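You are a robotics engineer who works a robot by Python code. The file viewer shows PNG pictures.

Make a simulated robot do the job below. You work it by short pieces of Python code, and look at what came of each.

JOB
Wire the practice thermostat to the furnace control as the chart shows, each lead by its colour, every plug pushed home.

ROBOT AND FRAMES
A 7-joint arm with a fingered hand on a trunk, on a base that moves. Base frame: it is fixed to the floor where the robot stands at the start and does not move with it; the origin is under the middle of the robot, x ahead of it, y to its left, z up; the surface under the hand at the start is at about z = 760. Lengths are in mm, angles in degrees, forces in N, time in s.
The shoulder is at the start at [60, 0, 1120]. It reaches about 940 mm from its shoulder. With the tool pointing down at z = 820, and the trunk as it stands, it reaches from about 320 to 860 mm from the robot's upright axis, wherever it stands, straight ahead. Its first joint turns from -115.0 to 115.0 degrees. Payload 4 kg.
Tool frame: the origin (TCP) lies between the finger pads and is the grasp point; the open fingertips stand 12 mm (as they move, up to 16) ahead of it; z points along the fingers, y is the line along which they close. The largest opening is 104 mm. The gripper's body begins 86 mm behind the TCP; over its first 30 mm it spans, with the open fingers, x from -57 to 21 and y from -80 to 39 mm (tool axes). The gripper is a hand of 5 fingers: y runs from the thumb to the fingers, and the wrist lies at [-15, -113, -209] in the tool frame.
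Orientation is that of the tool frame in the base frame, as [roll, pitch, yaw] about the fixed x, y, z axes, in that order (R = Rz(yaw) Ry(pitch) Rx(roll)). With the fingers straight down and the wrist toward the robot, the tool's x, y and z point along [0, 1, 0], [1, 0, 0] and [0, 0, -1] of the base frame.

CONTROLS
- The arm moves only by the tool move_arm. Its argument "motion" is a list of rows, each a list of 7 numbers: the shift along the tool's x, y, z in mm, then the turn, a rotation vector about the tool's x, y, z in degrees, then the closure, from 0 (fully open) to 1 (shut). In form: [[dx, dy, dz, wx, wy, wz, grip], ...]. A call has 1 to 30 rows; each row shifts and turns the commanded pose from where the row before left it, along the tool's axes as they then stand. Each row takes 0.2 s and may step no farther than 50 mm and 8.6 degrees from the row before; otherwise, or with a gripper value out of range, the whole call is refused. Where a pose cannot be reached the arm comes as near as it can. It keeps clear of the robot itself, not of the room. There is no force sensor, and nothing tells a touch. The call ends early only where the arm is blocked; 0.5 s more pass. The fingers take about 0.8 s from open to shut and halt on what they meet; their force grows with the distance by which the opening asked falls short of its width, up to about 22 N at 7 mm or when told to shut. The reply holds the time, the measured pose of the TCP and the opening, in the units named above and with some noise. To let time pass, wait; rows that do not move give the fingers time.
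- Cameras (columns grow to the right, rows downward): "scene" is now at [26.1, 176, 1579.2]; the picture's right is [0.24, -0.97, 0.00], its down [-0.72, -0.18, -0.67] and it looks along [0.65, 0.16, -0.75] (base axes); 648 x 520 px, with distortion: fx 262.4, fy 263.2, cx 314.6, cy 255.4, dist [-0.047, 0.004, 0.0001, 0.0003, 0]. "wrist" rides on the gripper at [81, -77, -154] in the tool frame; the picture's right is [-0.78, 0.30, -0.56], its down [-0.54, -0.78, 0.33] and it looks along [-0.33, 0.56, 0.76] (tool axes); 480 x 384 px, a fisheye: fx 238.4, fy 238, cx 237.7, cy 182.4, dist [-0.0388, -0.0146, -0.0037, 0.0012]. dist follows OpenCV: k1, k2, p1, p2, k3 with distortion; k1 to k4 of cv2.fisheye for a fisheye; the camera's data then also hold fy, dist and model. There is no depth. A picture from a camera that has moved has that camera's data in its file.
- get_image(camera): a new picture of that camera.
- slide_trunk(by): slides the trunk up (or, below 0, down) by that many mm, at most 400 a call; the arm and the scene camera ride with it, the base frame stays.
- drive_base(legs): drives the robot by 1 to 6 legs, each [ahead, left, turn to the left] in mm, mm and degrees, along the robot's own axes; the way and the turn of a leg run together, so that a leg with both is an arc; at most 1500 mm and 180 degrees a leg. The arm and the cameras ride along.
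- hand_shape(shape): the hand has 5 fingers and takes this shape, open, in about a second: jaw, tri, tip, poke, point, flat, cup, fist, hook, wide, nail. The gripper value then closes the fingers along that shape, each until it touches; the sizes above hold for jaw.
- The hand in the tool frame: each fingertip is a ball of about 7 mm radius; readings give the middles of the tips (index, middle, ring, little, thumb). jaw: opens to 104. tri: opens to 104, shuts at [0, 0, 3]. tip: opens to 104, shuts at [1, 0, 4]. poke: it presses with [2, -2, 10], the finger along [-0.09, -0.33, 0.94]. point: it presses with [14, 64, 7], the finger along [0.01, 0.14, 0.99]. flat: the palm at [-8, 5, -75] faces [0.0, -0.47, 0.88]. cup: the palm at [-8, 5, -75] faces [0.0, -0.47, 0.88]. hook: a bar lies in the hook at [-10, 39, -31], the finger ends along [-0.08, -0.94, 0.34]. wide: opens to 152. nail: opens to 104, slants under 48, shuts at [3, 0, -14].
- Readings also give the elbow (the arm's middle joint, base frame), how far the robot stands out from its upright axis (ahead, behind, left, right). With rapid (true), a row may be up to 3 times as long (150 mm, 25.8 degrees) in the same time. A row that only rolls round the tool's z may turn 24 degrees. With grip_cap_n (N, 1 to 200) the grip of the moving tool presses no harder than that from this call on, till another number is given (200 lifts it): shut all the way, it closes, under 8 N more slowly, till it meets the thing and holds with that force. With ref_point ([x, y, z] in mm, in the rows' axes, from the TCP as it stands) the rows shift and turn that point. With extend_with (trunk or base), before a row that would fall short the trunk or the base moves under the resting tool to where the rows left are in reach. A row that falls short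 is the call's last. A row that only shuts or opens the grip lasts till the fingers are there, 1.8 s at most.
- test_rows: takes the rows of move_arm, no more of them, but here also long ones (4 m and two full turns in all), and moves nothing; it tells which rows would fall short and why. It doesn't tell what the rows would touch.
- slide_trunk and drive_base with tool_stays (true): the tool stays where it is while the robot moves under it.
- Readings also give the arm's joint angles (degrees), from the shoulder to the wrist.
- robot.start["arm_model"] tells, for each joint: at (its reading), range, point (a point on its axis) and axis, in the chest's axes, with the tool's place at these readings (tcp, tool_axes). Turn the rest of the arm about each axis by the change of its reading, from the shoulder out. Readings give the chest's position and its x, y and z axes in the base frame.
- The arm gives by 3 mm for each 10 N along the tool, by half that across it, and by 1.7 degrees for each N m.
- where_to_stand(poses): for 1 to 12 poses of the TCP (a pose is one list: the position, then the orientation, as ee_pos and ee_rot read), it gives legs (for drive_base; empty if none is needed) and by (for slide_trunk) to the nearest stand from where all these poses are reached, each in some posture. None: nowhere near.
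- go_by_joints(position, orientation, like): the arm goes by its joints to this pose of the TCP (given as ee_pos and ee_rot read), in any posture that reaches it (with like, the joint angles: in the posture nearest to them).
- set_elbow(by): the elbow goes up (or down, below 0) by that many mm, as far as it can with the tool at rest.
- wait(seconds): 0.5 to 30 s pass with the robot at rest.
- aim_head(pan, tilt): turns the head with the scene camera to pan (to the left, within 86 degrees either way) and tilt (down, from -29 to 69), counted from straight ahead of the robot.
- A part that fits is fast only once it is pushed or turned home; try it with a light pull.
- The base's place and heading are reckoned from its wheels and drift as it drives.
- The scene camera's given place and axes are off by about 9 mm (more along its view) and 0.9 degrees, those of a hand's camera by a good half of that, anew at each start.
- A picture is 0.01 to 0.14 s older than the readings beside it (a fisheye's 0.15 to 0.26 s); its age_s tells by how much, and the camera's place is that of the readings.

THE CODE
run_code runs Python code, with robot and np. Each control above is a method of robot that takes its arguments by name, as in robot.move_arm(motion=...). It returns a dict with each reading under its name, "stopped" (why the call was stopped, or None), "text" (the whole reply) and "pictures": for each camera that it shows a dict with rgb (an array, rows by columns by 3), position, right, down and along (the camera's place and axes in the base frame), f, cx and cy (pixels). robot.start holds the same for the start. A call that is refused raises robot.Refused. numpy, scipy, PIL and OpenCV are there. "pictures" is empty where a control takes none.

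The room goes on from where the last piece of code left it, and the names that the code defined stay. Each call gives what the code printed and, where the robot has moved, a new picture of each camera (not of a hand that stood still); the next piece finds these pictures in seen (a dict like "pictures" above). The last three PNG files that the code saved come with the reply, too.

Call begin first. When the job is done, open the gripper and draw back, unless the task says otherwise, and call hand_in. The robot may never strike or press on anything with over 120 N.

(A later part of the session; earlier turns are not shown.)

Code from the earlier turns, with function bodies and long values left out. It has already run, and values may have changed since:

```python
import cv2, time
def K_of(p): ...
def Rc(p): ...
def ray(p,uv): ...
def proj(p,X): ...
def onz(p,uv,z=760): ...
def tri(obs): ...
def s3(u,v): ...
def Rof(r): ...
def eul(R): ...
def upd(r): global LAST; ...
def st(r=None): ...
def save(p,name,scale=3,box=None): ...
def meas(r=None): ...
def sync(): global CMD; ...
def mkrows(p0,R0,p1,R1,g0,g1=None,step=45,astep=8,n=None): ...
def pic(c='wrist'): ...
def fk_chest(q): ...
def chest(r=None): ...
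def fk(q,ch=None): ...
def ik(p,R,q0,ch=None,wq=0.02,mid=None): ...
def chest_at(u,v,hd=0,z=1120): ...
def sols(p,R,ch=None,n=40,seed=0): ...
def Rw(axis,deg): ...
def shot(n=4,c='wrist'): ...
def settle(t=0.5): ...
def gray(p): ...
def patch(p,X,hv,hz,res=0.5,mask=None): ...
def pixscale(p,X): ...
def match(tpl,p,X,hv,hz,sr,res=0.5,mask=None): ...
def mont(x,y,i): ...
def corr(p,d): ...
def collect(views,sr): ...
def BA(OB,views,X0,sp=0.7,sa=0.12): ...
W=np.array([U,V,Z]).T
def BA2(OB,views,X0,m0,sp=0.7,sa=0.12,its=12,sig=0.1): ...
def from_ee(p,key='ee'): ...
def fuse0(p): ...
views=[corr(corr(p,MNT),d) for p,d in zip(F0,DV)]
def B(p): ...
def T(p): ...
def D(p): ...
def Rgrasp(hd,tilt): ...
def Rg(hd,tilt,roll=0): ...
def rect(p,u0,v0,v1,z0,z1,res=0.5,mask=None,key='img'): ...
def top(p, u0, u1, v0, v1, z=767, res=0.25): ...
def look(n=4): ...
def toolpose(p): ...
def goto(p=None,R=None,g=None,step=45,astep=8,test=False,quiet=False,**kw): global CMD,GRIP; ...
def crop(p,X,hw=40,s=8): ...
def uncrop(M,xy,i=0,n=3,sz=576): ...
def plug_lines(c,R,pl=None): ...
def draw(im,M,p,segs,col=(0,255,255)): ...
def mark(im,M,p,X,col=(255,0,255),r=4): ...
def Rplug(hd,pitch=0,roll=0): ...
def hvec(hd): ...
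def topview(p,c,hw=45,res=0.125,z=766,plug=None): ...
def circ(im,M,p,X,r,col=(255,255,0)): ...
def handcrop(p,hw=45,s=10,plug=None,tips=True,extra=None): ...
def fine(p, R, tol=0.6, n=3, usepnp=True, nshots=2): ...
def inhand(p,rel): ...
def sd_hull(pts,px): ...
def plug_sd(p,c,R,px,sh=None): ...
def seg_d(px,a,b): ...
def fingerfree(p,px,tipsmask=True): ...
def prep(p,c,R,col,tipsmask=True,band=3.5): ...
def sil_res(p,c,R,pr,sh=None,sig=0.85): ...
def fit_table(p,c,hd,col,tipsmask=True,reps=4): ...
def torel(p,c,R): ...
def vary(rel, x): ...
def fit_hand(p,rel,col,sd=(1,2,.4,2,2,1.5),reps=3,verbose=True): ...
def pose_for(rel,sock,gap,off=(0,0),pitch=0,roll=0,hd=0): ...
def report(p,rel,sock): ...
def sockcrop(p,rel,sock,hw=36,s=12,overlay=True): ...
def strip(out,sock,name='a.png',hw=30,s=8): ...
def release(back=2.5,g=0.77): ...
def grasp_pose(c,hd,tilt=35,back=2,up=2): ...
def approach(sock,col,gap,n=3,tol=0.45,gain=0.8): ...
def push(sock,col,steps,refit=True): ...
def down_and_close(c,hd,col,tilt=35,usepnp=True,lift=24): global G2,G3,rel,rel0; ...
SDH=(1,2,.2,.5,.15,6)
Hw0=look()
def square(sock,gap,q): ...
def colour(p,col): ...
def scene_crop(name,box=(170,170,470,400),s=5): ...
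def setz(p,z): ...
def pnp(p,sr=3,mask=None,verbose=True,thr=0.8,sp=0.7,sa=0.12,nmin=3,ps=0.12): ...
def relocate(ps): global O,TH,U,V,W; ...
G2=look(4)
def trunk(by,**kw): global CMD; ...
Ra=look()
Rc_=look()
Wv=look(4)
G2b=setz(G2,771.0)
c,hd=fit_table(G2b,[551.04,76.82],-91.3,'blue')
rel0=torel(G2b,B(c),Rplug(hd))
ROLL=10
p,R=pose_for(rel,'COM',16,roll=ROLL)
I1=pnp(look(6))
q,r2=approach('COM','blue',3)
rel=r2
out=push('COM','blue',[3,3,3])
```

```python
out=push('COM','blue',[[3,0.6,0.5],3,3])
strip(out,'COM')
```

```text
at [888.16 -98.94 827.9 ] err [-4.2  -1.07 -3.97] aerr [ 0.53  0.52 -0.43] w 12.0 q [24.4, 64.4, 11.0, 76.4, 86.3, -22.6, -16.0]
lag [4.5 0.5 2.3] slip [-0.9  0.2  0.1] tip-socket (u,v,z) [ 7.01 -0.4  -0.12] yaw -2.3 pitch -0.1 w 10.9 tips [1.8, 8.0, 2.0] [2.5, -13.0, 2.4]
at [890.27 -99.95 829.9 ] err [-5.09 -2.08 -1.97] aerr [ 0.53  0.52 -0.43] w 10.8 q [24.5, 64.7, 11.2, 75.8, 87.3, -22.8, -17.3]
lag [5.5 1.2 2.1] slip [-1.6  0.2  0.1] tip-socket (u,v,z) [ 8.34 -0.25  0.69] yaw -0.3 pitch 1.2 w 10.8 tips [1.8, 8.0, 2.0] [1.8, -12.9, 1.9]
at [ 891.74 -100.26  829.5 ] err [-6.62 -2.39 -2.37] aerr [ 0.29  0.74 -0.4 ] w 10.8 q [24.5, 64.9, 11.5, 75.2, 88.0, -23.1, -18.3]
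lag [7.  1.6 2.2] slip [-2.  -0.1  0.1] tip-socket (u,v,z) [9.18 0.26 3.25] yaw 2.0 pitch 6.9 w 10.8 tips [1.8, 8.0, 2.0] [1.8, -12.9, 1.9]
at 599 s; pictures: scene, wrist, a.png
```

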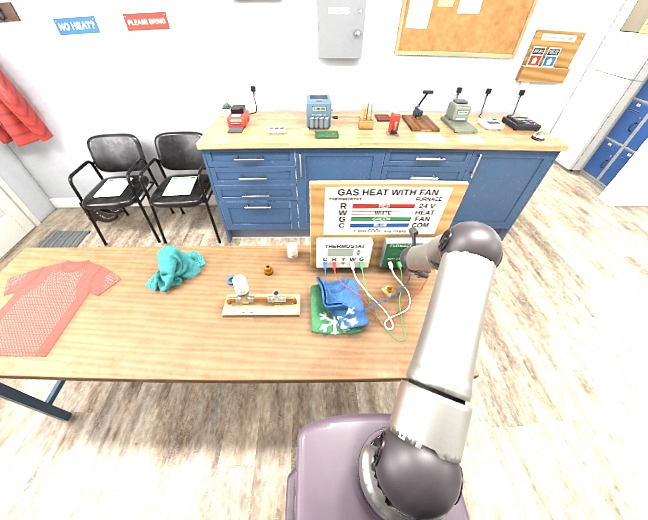

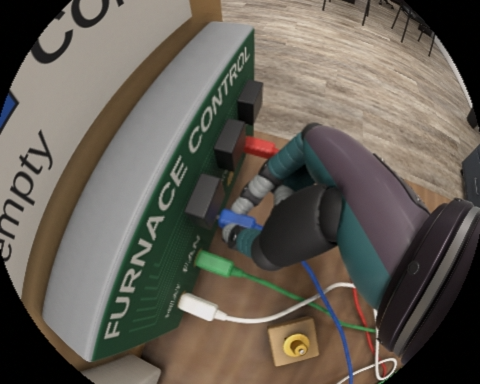

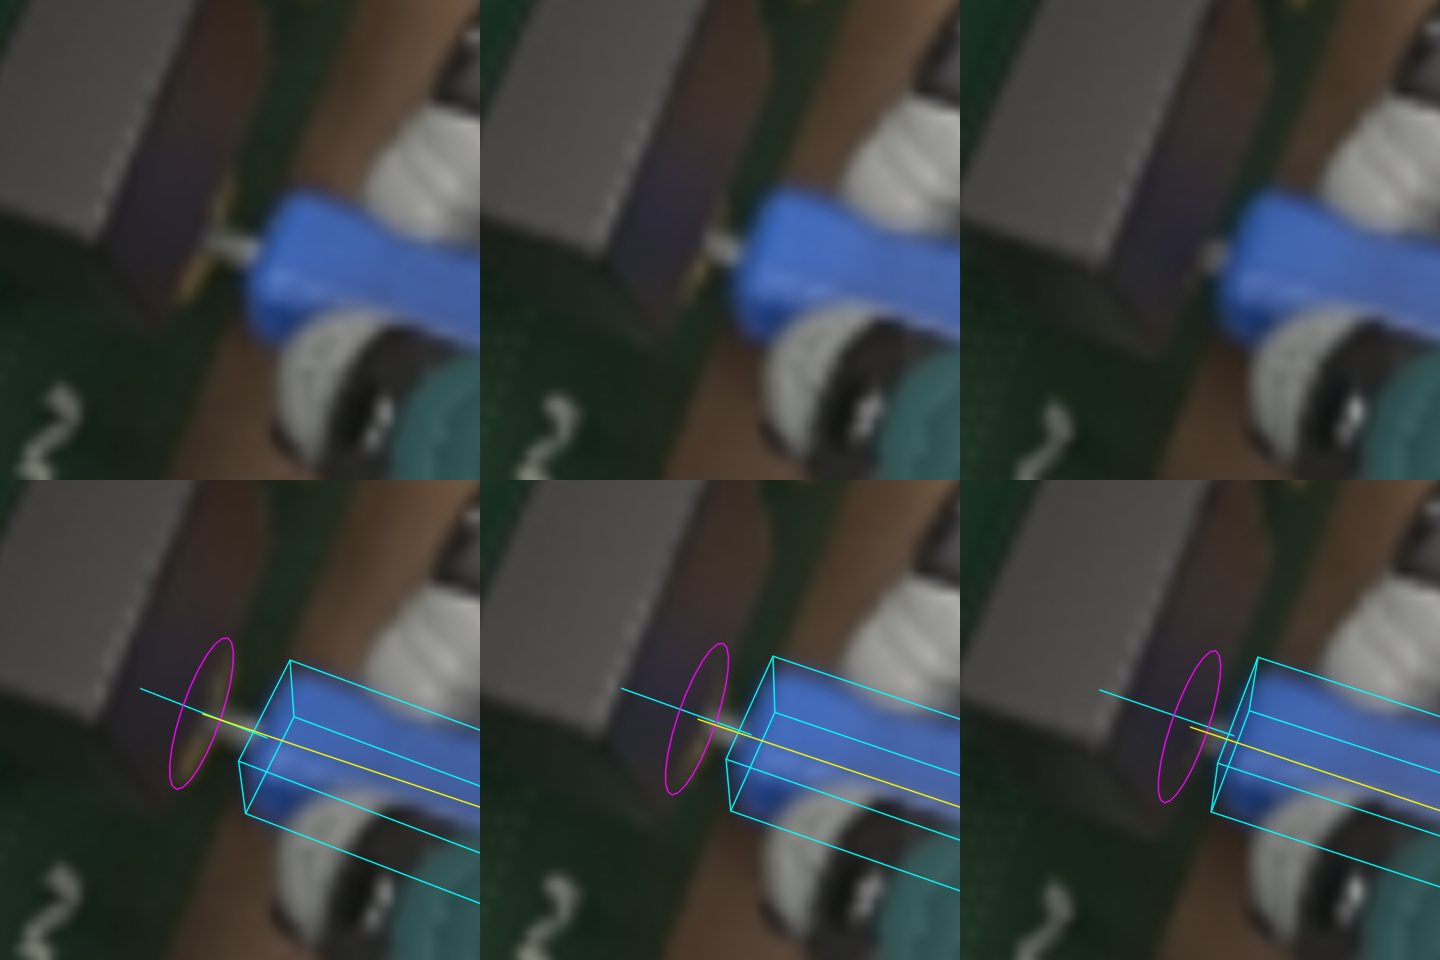

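```python
out=push('COM','blue',[2,2])
strip(out,'COM')
```

```text
at [894.73 -99.96 830.1 ] err [-5.63 -2.09 -1.77] aerr [ 0.37  0.63 -0.64] w 10.9 q [24.6, 65.3, 11.9, 74.4, 88.9, -23.4, -19.4]
lag [5.5 1.2 2.2] slip [-2.4 -0.1 -0.1] tip-socket (u,v,z) [12.55 -0.3  -0.44] yaw -0.0 pitch -0.5 w 10.9 tips [1.8, 8.0, 2.0] [1.9, -13.8, 2.2]
at [895.61 -98.33 829.4 ] err [-6.76 -0.47 -2.47] aerr [ 0.37  0.63 -0.64] w 10.9 q [24.6, 65.4, 12.0, 74.2, 89.1, -23.5, -19.7]
lag [6.7 1.2 2.1] slip [-2.4  0.1 -0.2] tip-socket (u,v,z) [13.21 -0.67 -3.19] yaw -1.1 pitch -6.3 w 10.9 tips [1.8, 8.0, 2.0] [0.8, -12.4, 2.8]
at 602 s; pictures: scene, wrist, a.png
```

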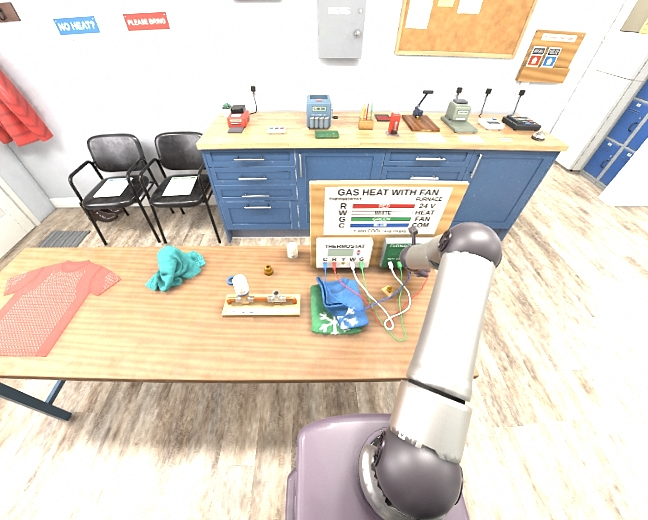

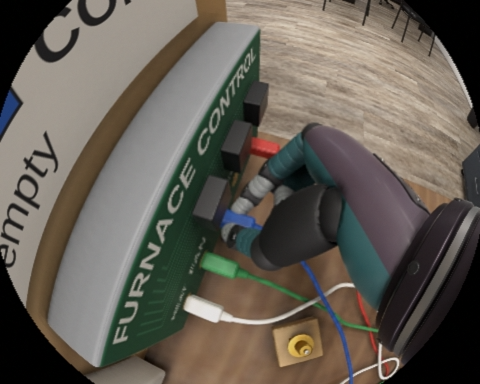

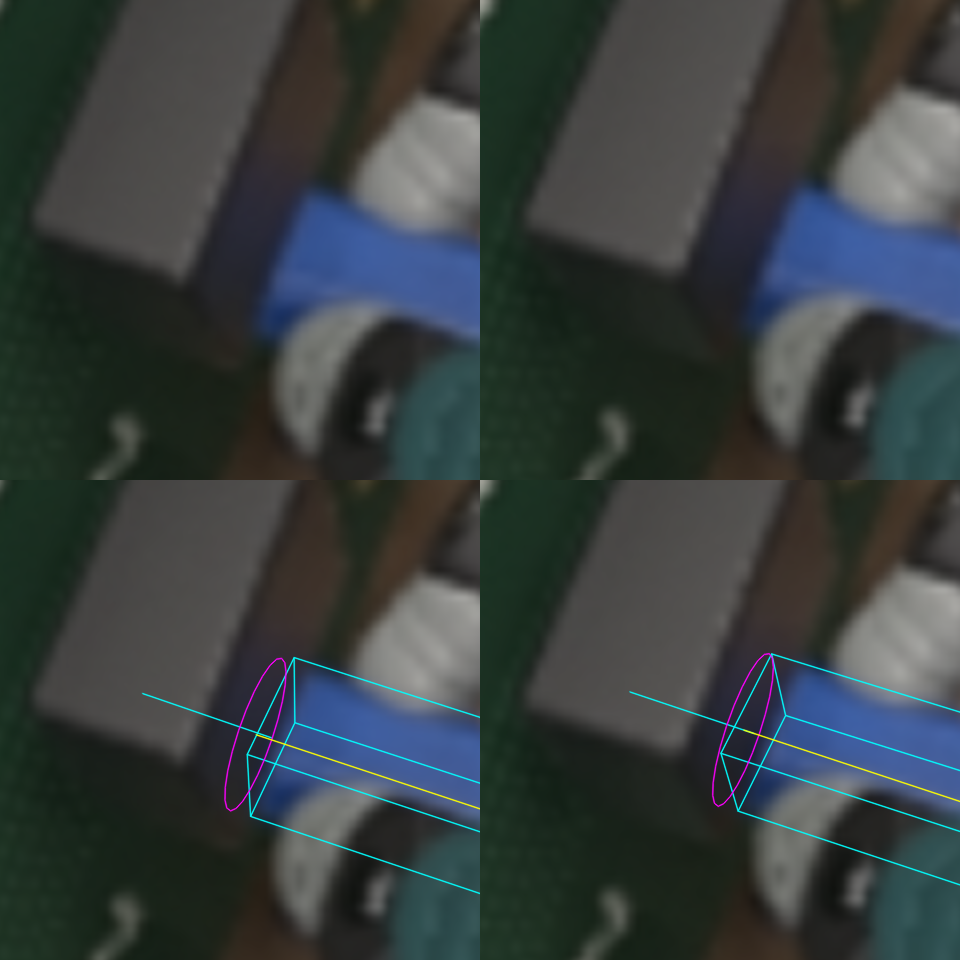

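```python
out=push('COM','blue',[1.5,-9.5,6.0])
for q,_ in out: print(T(toolpose(q)[0]))
strip(out,'COM')
```

```text
at [895.97 -98.54 829.3 ] err [-7.9  -0.67 -2.57] aerr [ 0.46  0.83 -0.49] w 10.9 q [24.7, 65.5, 12.1, 74.0, 89.4, -23.6, -20.3]
time_s: 602.2
ee_pos: [887.9, 150.8, 829.3]
ee_rot: [-167.4, -34.1, 11.5]
width: 10.9
shape: tip
fingertips: [[1.8, 8.0, 2.0], [-7.5, -1.8, -58.6], [-25.0, -4.1, -65.2], [-37.2, -5.0, -71.0], [0.8, -12.4, 2.8]]
joint angles: [24.7, 65.5, 12.1, 74.0, 89.4, -23.6, -20.3]
elbow: [503.4, 152.0, 1270.9]
joints allow a turn about the tool's z of: [90.0, -10.0]
trunk travel left (down, up): [-706.0, 284.0]
robot x, y, heading: [131.5, 185.3, 15.7]
stands out: [733.0, 276.0, 276.0, 295.0]
chest position: [132.4, 187.6, 1125.3]
chest axes: [[0.9638, 0.2667, -0.0008], [-0.2667, 0.9638, 0.0], [0.0008, 0.0002, 1.0]]
head pan, tilt: [0.1, 44.9]
lag [7.9 1.4 2.2] slip [-2.6 -0.  -0.1] tip-socket (u,v,z) [13.48  0.03 -0.87] yaw 1.0 pitch -1.5 w 10.9 tips [1.8, 8.0, 2.0] [0.8, -12.4, 2.8]
at [893.31 -97.27 827.3 ] err [-1.05  0.59 -4.57] aerr [ 0.59  0.32 -0.27] w 10.4 q [24.4, 64.8, 11.2, 75.6, 86.7, -22.6, -16.7]
lag [1.4 0.1 2.7] slip [ 0.1 -0.5 -0.3] tip-socket (u,v,z) [13.09 -1.03 -1.38] yaw -3.2 pitch -0.6 w 10.4 tips [1.8, 8.0, 2.0] [3.8, -12.7, 1.8]
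at [894.79 -99.77 829.5 ] err [-5.57 -1.9  -2.37] aerr [ 0.45  0.63 -0.49] w 10.8 q [24.6, 65.1, 11.8, 74.7, 88.6, -23.3, -19.1]
lag [5.5 1.4 1.7] slip [-1.9  0.6 -0.1] tip-socket (u,v,z) [12.42 -1.49 -5.45] yaw -3.5 pitch -12.1 w 10.8 tips [2.2, 8.1, 3.7] [1.6, -13.8, 3.2]
[895.97 -99.26 829.71]
[892.94 -97.93 829.13]
[894.88 -99.26 830.18]
at 606 s; pictures: scene, wrist, a.png
```

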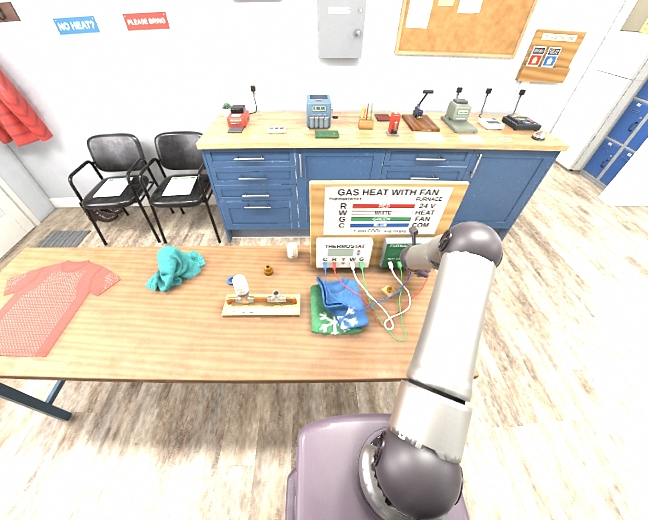

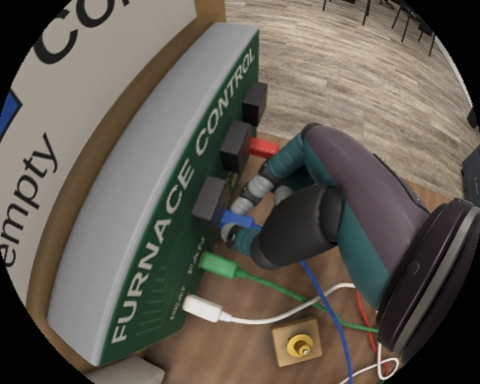

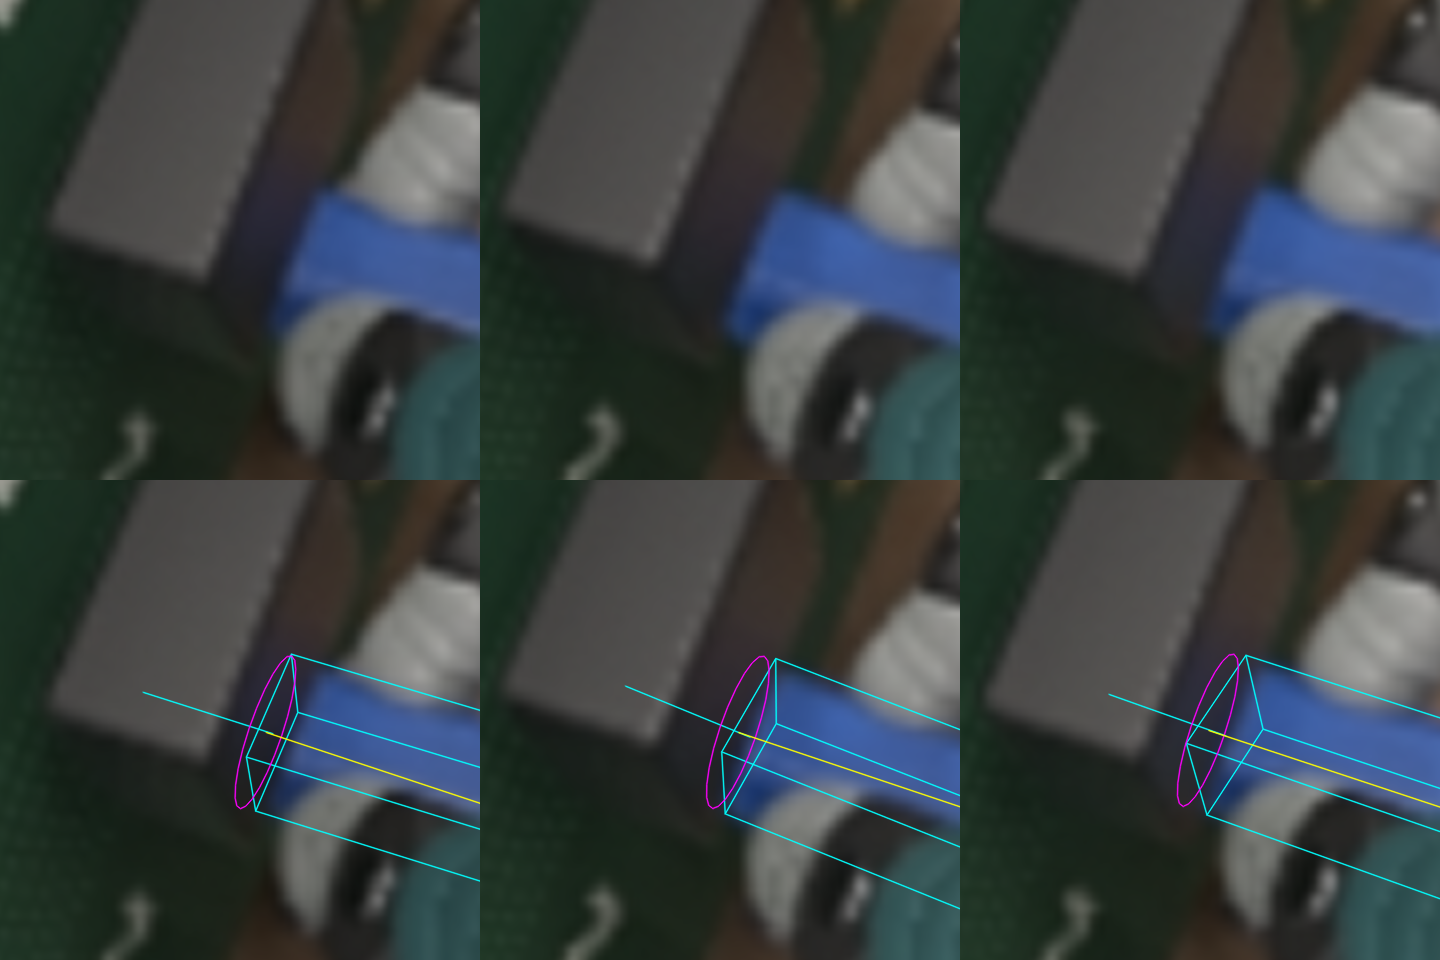

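```python
out=push('COM','blue',[1.8])
release(back=4.2,g=0.81); settle()
Z1=pnp(look(6)); save(Z1,'a.png',3)
scene_crop('b.png',(295,255,445,360),6)
```

```text
at [895.75 -99.31 829.2 ] err [-6.41 -1.44 -2.67] aerr [ 0.45  0.63 -0.49] w 10.7 q [24.6, 65.2, 11.9, 74.4, 88.9, -23.5, -19.4]
lag [7.  1.5 1.8] slip [-2.1  0.3 -0.1] tip-socket (u,v,z) [13.03 -0.7  -2.9 ] yaw -1.0 pitch -6.5 w 10.7 tips [2.2, 8.1, 3.7] [1.6, -13.8, 3.2]
w 22.6
at [883.66 -98.71 844.7 ] err [-4.3  -0.84 -3.17] aerr [ 0.44  0.43 -0.48] w 22.6 q [25.1, 61.8, 11.7, 78.3, 87.7, -22.9, -17.8]
pnp n 13 med px 0.019 tcp shift [0.51 0.5  0.14] rot [-0.05  0.    0.02]
at 613 s; pictures: scene, wrist, a.png, b.png
```

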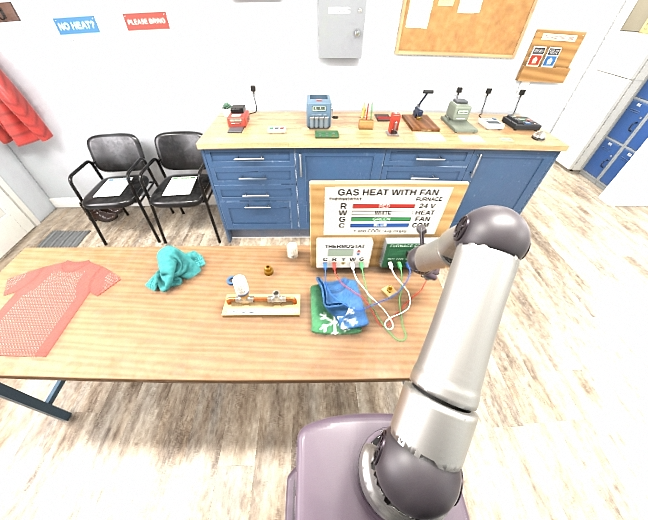

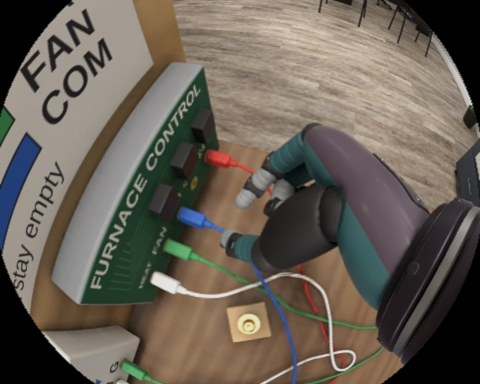

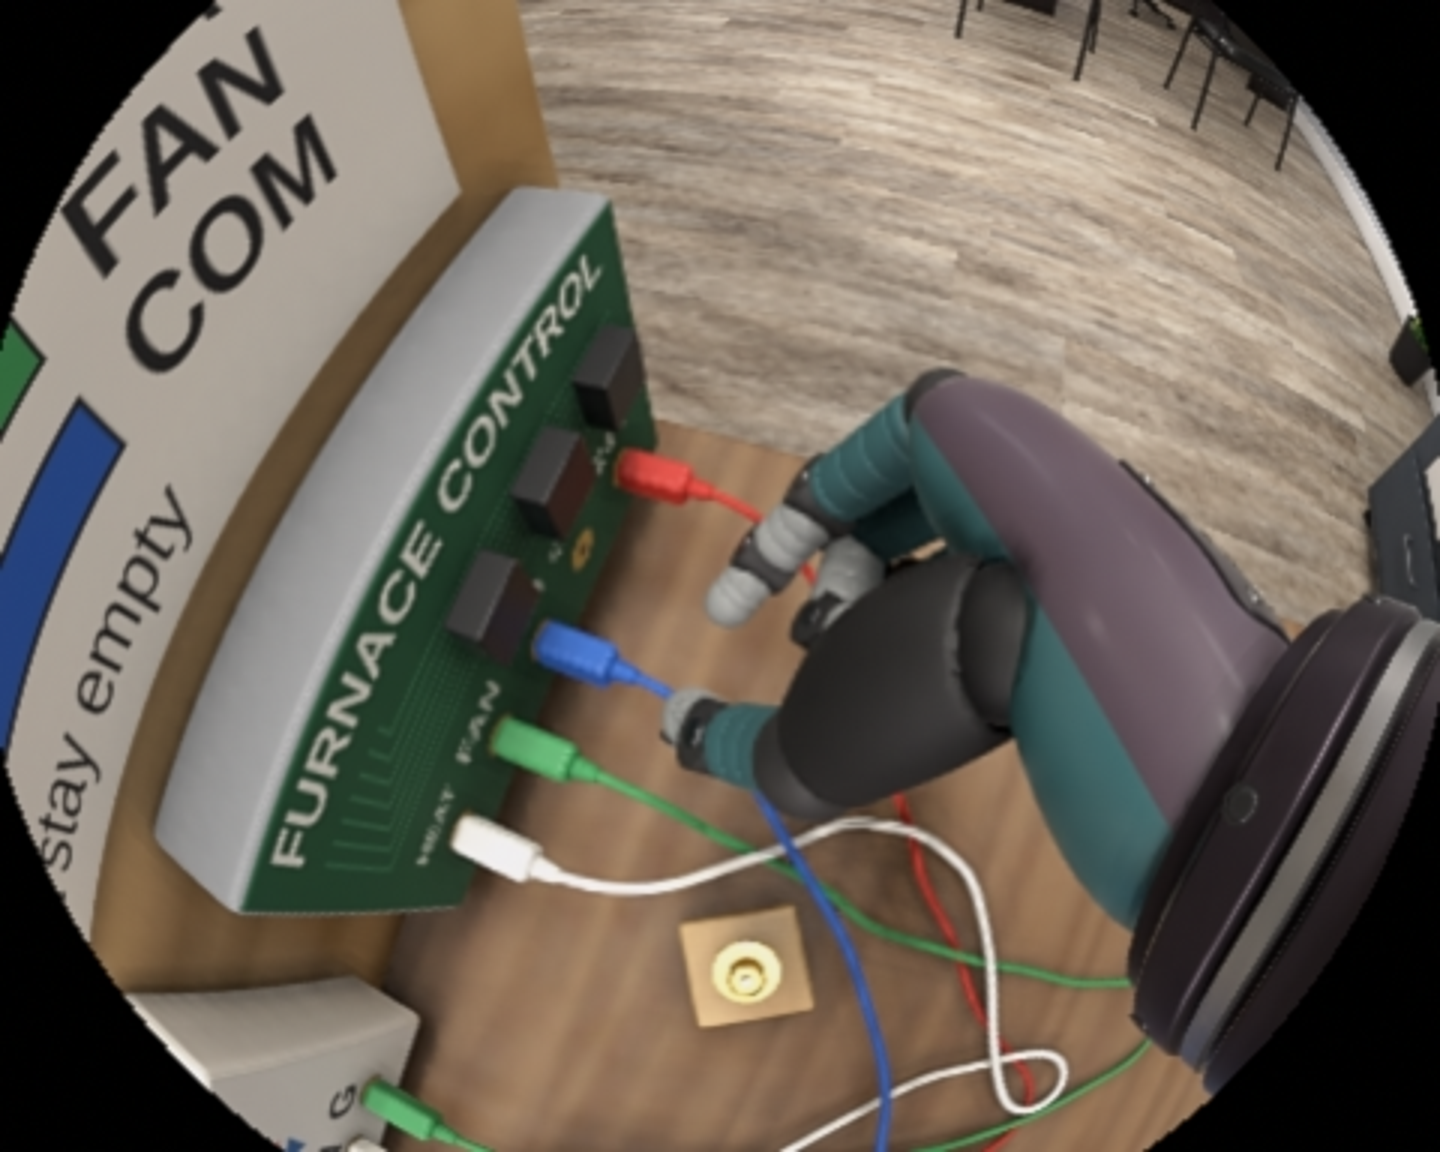

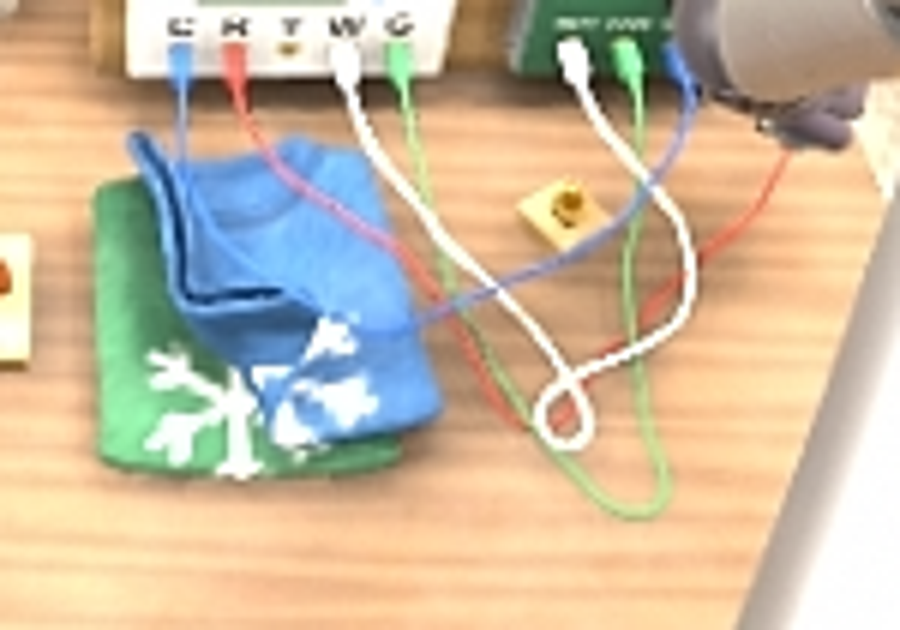

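```python
goto(B([790,-80,950]),Rg(-10,30),step=25)
goto(B([730,110,950]),Rg(0,30),step=30); settle()
V1=pnp(look(6)); save(V1,'a.png',3)
goto(B([730,200,940]),Rg(0,30),step=30); settle()
V2=pnp(look(6)); save(V2,'b.png',3)
```

```text
at [786.15 -79.35 950.2 ] err [-3.85  0.65  0.2 ] aerr [ 0.38  0.13 -0.43] w 22.6 q [19.7, 41.7, 11.9, 97.6, 98.3, -43.7, -17.2]
at [726.76 109.63 951.  ] err [-3.24 -0.37  1.  ] aerr [ 0.09  0.7  -0.38] w 22.6 q [3.2, 34.3, 19.3, 113.9, 97.4, -53.0, -2.5]
pnp n 38 med px 0.025 tcp shift [-0.44  0.55  0.53] rot [-0.08  0.03 -0.04]
at [728.75 201.53 939.9 ] err [-1.25  1.53 -0.1 ] aerr [-0.17  0.8  -0.43] w 22.6 q [-6.5, 39.8, 23.1, 107.7, 103.0, -62.3, 0.7]
pnp n 31 med px 0.033 tcp shift [-0.18  0.08  0.63] rot [-0.04 -0.1   0.04]
at 618 s; pictures: scene, wrist, a.png, b.png
```

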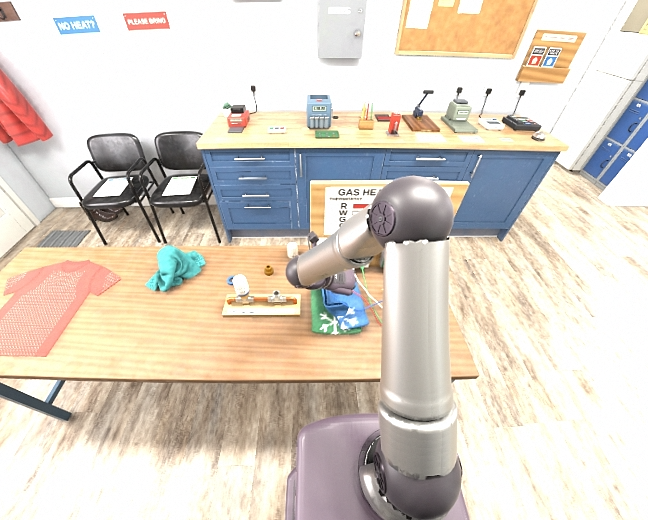

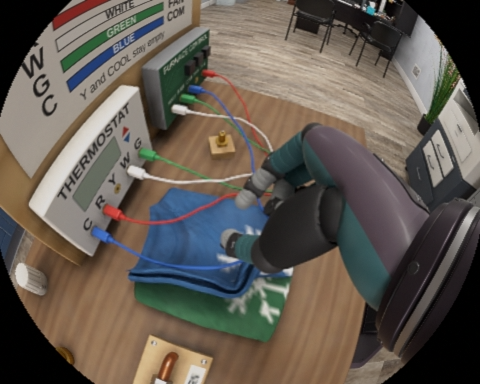

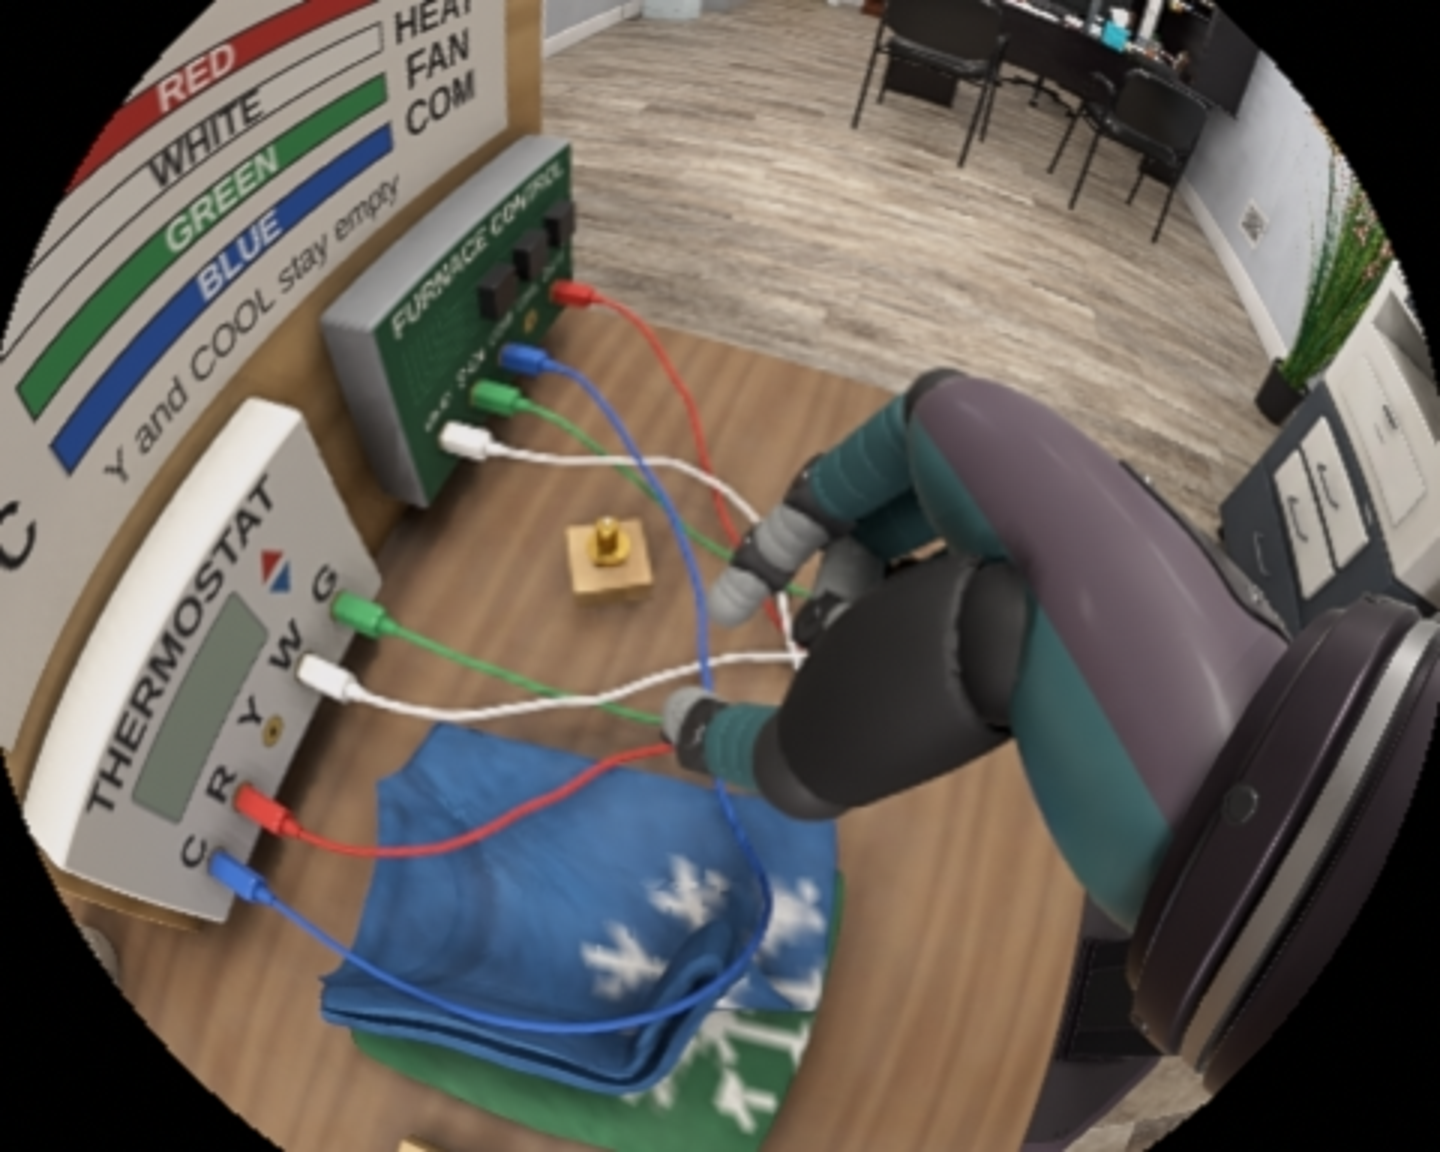

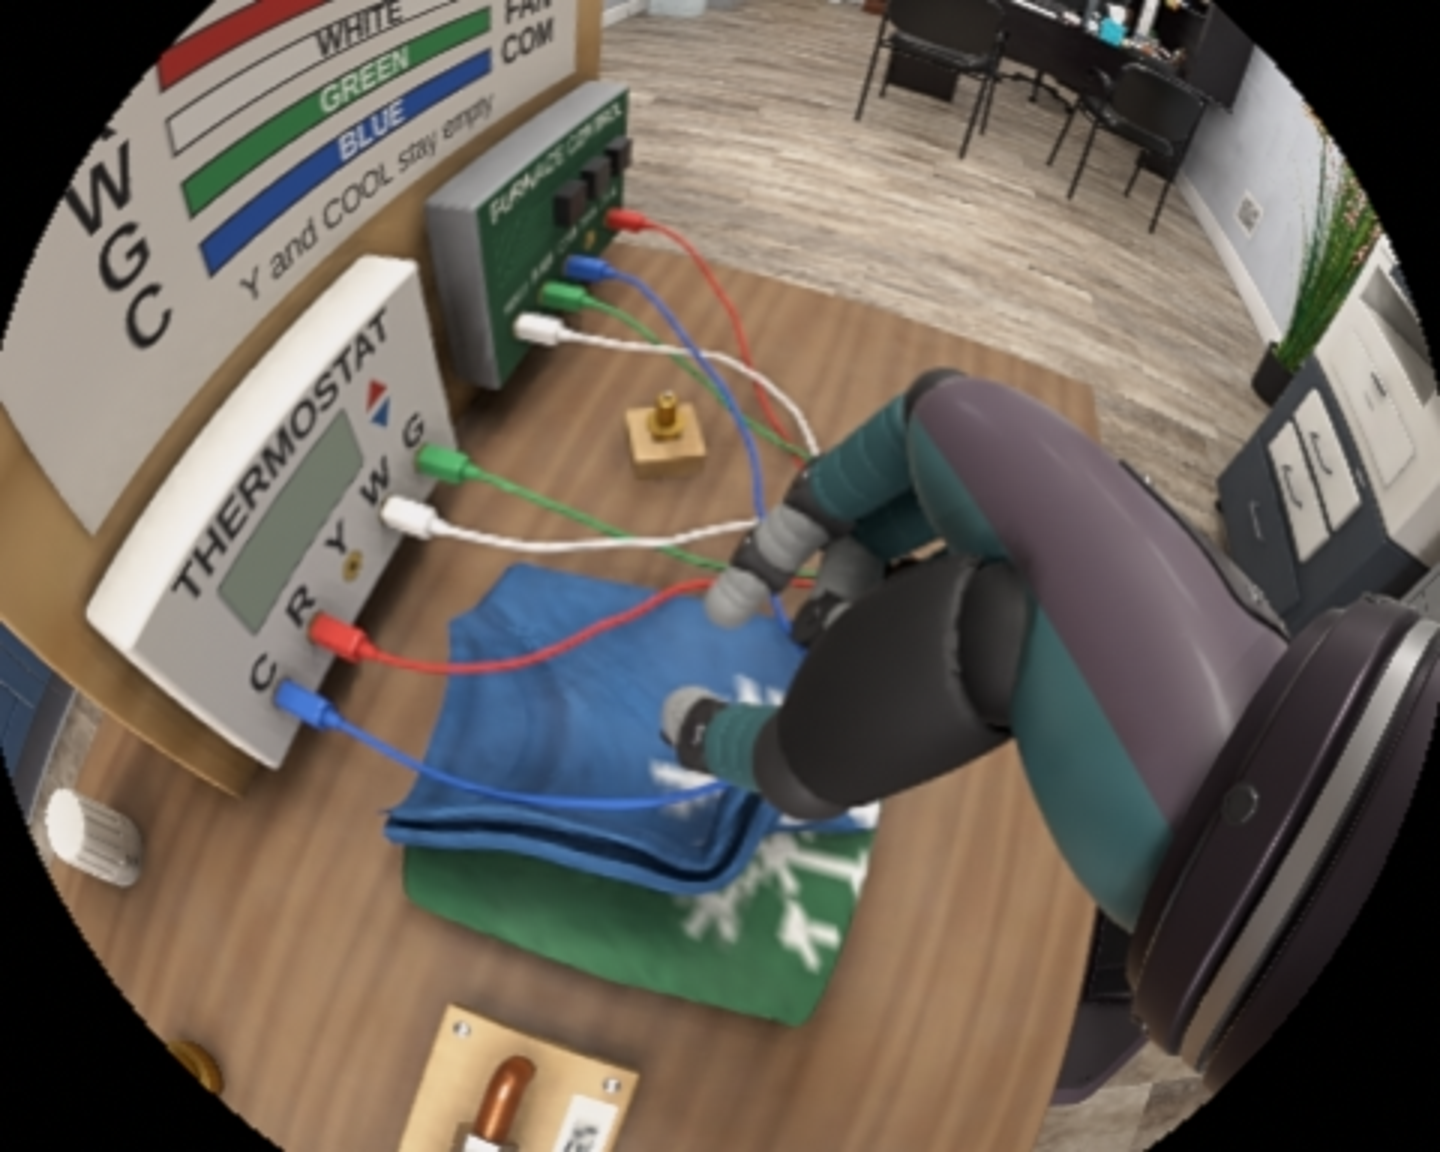

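```python
goto(B([660,130,950]),Rg(0,30),step=30); settle()
V3=pnp(look(6)); save(V3,'a.png',3)
goto(B([640,215,930]),Rg(10,30),step=30); settle()
V4=pnp(look(6)); save(V4,'b.png',3)
for n in ['Rc_','Ra','Hw0','Hb','K1']:
    p=globals()[n]; print(n,T(p['position']),p['along']@W)
print(type(views), len(views))
```

```text
at [656.22 132.5  950.3 ] err [-3.78  2.5   0.3 ] aerr [-0.09  0.7  -0.28] w 22.6 q [-0.6, 29.0, 21.3, 125.5, 97.5, -54.7, 6.9]
pnp n 39 med px 0.026 tcp shift [0.48 0.19 0.1 ] rot [-0.01 -0.04  0.03]
at [638.63 217.24 929.2 ] err [-1.37  2.24 -0.8 ] aerr [-0.09  0.49 -0.23] w 22.6 q [-9.8, 33.1, 25.3, 126.5, 94.3, -58.1, 13.2]
pnp n 29 med px 0.027 tcp shift [ 0.23 -0.15  1.58] rot [-0.03 -0.05  0.03]
Rc_ [ 701.69  285.37 1090.44] [ 0.49 -0.44 -0.75]
Ra [ 694.8   258.14 1105.41] [ 0.43 -0.55 -0.72]
Hw0 [ 502.96  377.33 1126.38] [ 0.55  0.16 -0.82]
Hb [ 869.33  762.28 1164.89] [ 0.46 -0.41 -0.79]
K1 [ 753.49  155.92 1014.92] [ 0.23 -0.84 -0.49]
<class 'list'> 11
at 622 s; pictures: scene, wrist, a.png, b.png
```

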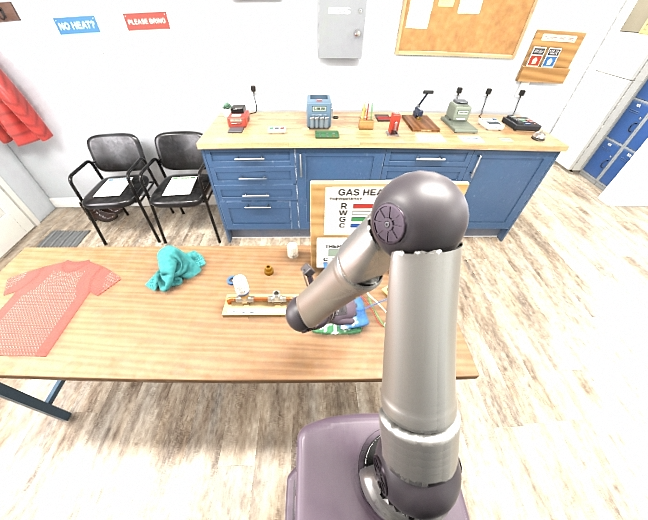

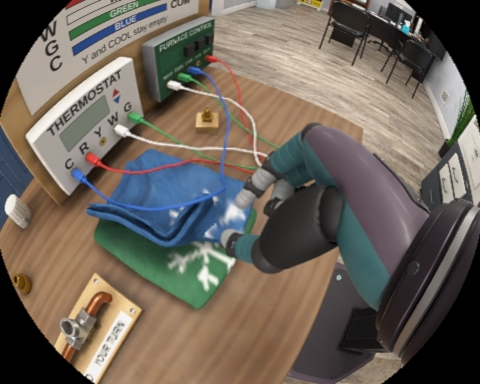

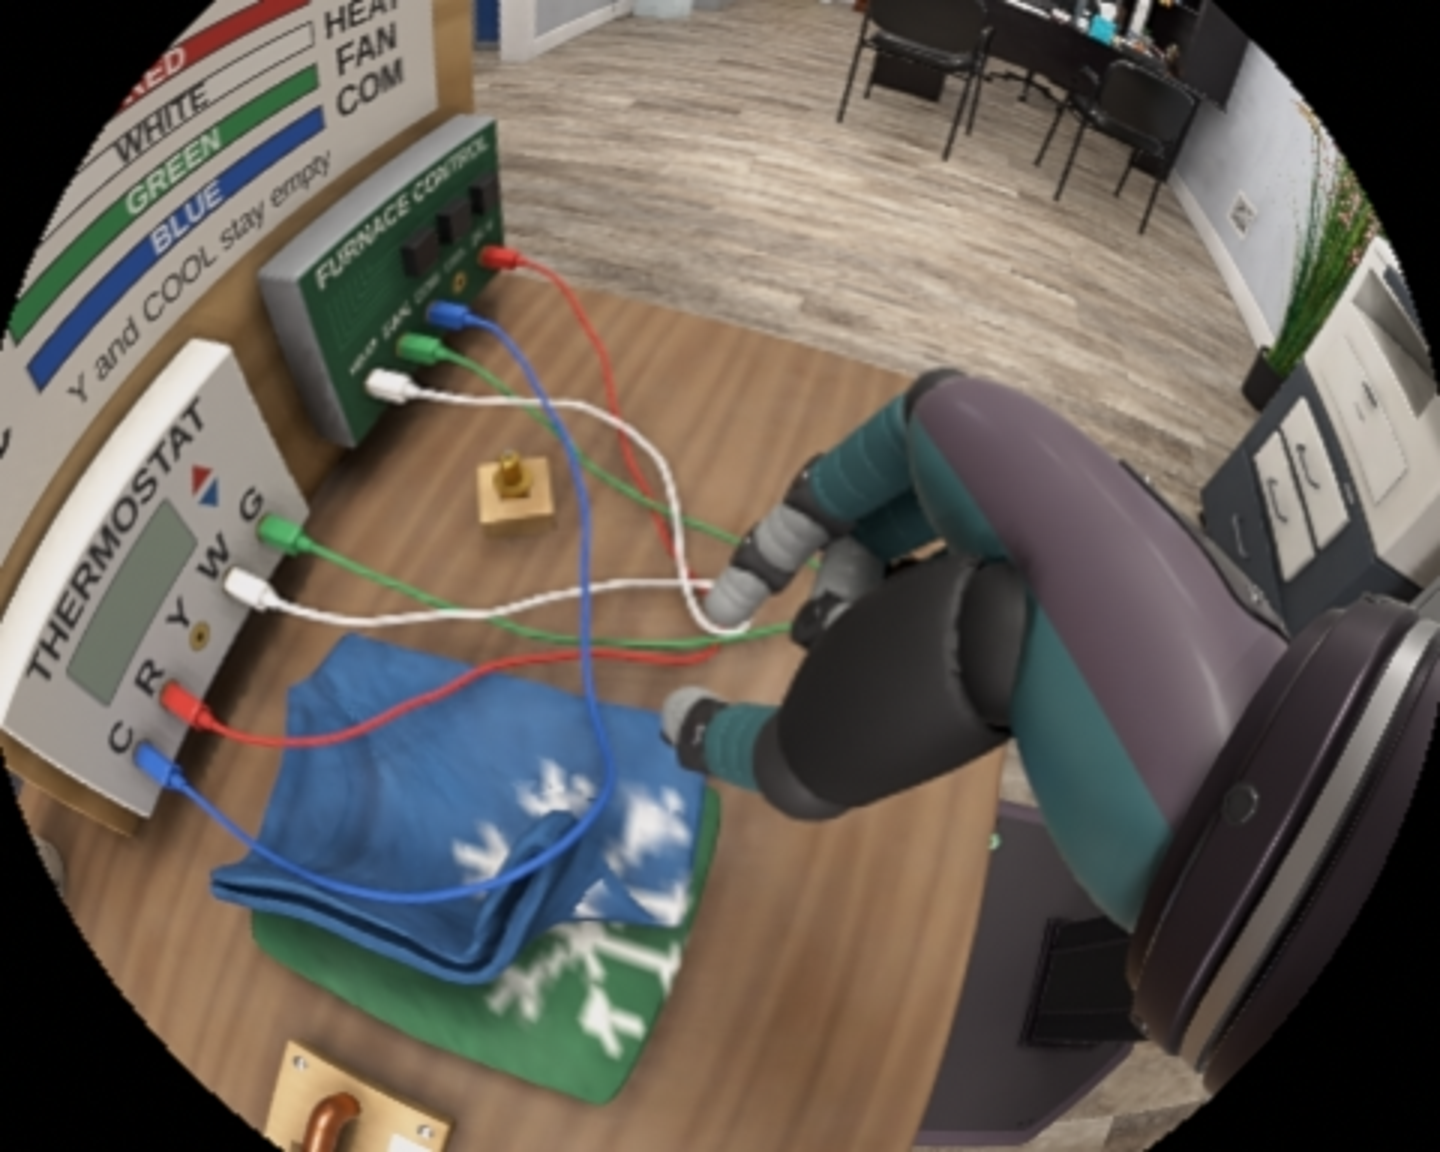

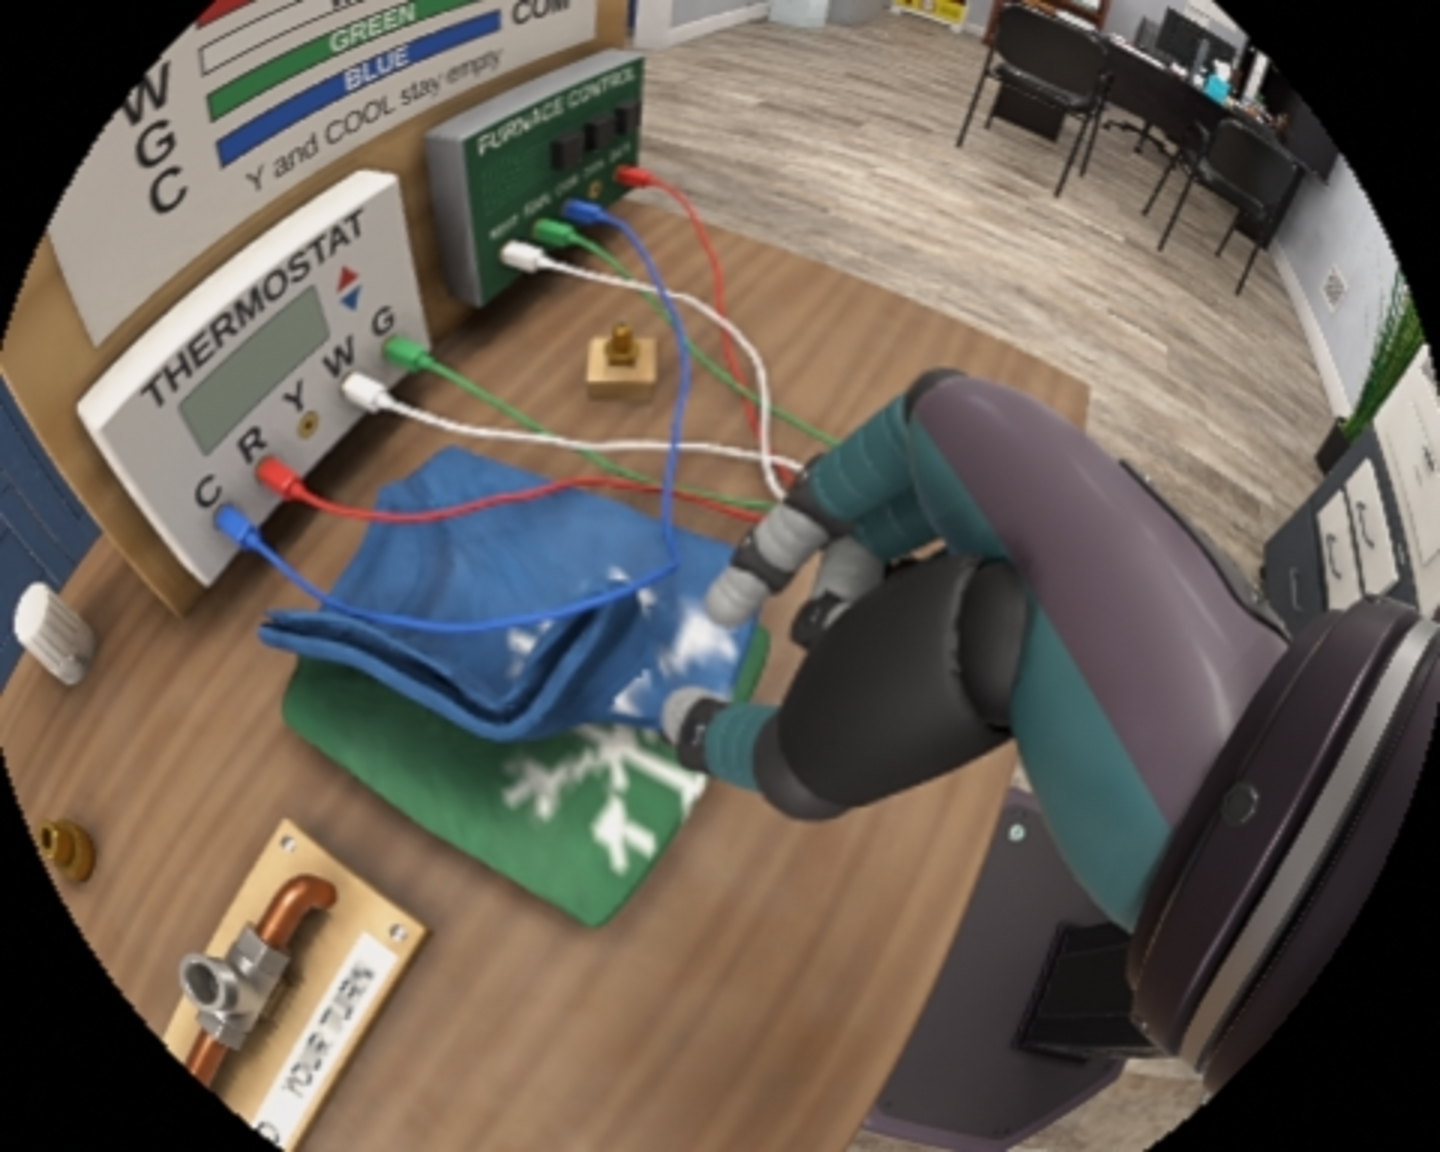

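```python
def t3(*obs):
    X,r=tri([(p,np.array(uv)/3-1/3) for p,uv in obs]); return T(X).round(1),np.abs(np.array(r)).max()
print('backleft corner',t3((V1,(322,1015)),(V2,(388,832)),(V3,(213,885)),(V4,(262,632))))
print('kink inner',t3((V1,(632,1068)),(V2,(705,868)),(V3,(472,960)),(V4,(503,708))))
print('kink outer',t3((V1,(635,1090)),(V2,(705,890)),(V3,(475,980)),(V4,(500,738))))
print('FL corner',t3((V1,(725,925)),(V3,(565,815)),(V4,(628,590))))
print('front fold',t3((V3,(675,925)),(V1,(815,1008))))
print('back right',t3((V1,(440,722)),(V2,(513,563)),(V3,(345,634)),(V4,(448,446))))
print('green FL',t3((V2,(800,1023)),(V3,(600,1102)),(V4,(596,926))))
print('green BL',t3((V2,(405,895)),(V3,(255,940)),(V4,(285,718))))
ims=[]
for p in [Rc_,Ra,Hw0,V1,V3,V4]:
    im=top(p,600,920,40,340,z=785,res=0.6).copy()
    for u in range(600,921,50): cv2.line(im,(0,int((920-u)/0.6)),(8,int((920-u)/0.6)),(255,255,0),1); cv2.putText(im,str(u),(10,int((920-u)/0.6)+4),0,0.4,(255,255,0))
    for v in range(50,341,50): cv2.line(im,(int((340-v)/0.6),0),(int((340-v)/0.6),8),(255,255,0),1); cv2.putText(im,str(v),(int((340-v)/0.6)-10,20),0,0.4,(255,255,0))
    ims.append(im)
save(np.vstack([np.hstack(ims[:3]),np.hstack(ims[3:])]),'a.png',1)
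save(Rc_,'b.png',2)
```

```text
backleft corner (array([831.8, 269.4, 832.5]), np.float64(1.2))
kink inner (array([711., 236., 836.]), np.float64(1.1))
kink outer (array([707.6, 245. , 831. ]), np.float64(1.4))
FL corner (array([695.5, 166.7, 840.2]), np.float64(0.7))
front fold (array([641.4, 191.4, 798.4]), np.float64(0.3))
back right (array([847. , 117.2, 794.8]), np.float64(0.3))
green FL (array([644.9, 289.9, 773.6]), np.float64(0.8))
green BL (array([836.1, 293.4, 767.6]), np.float64(0.6))
at 622 s; pictures: a.png, b.png
```

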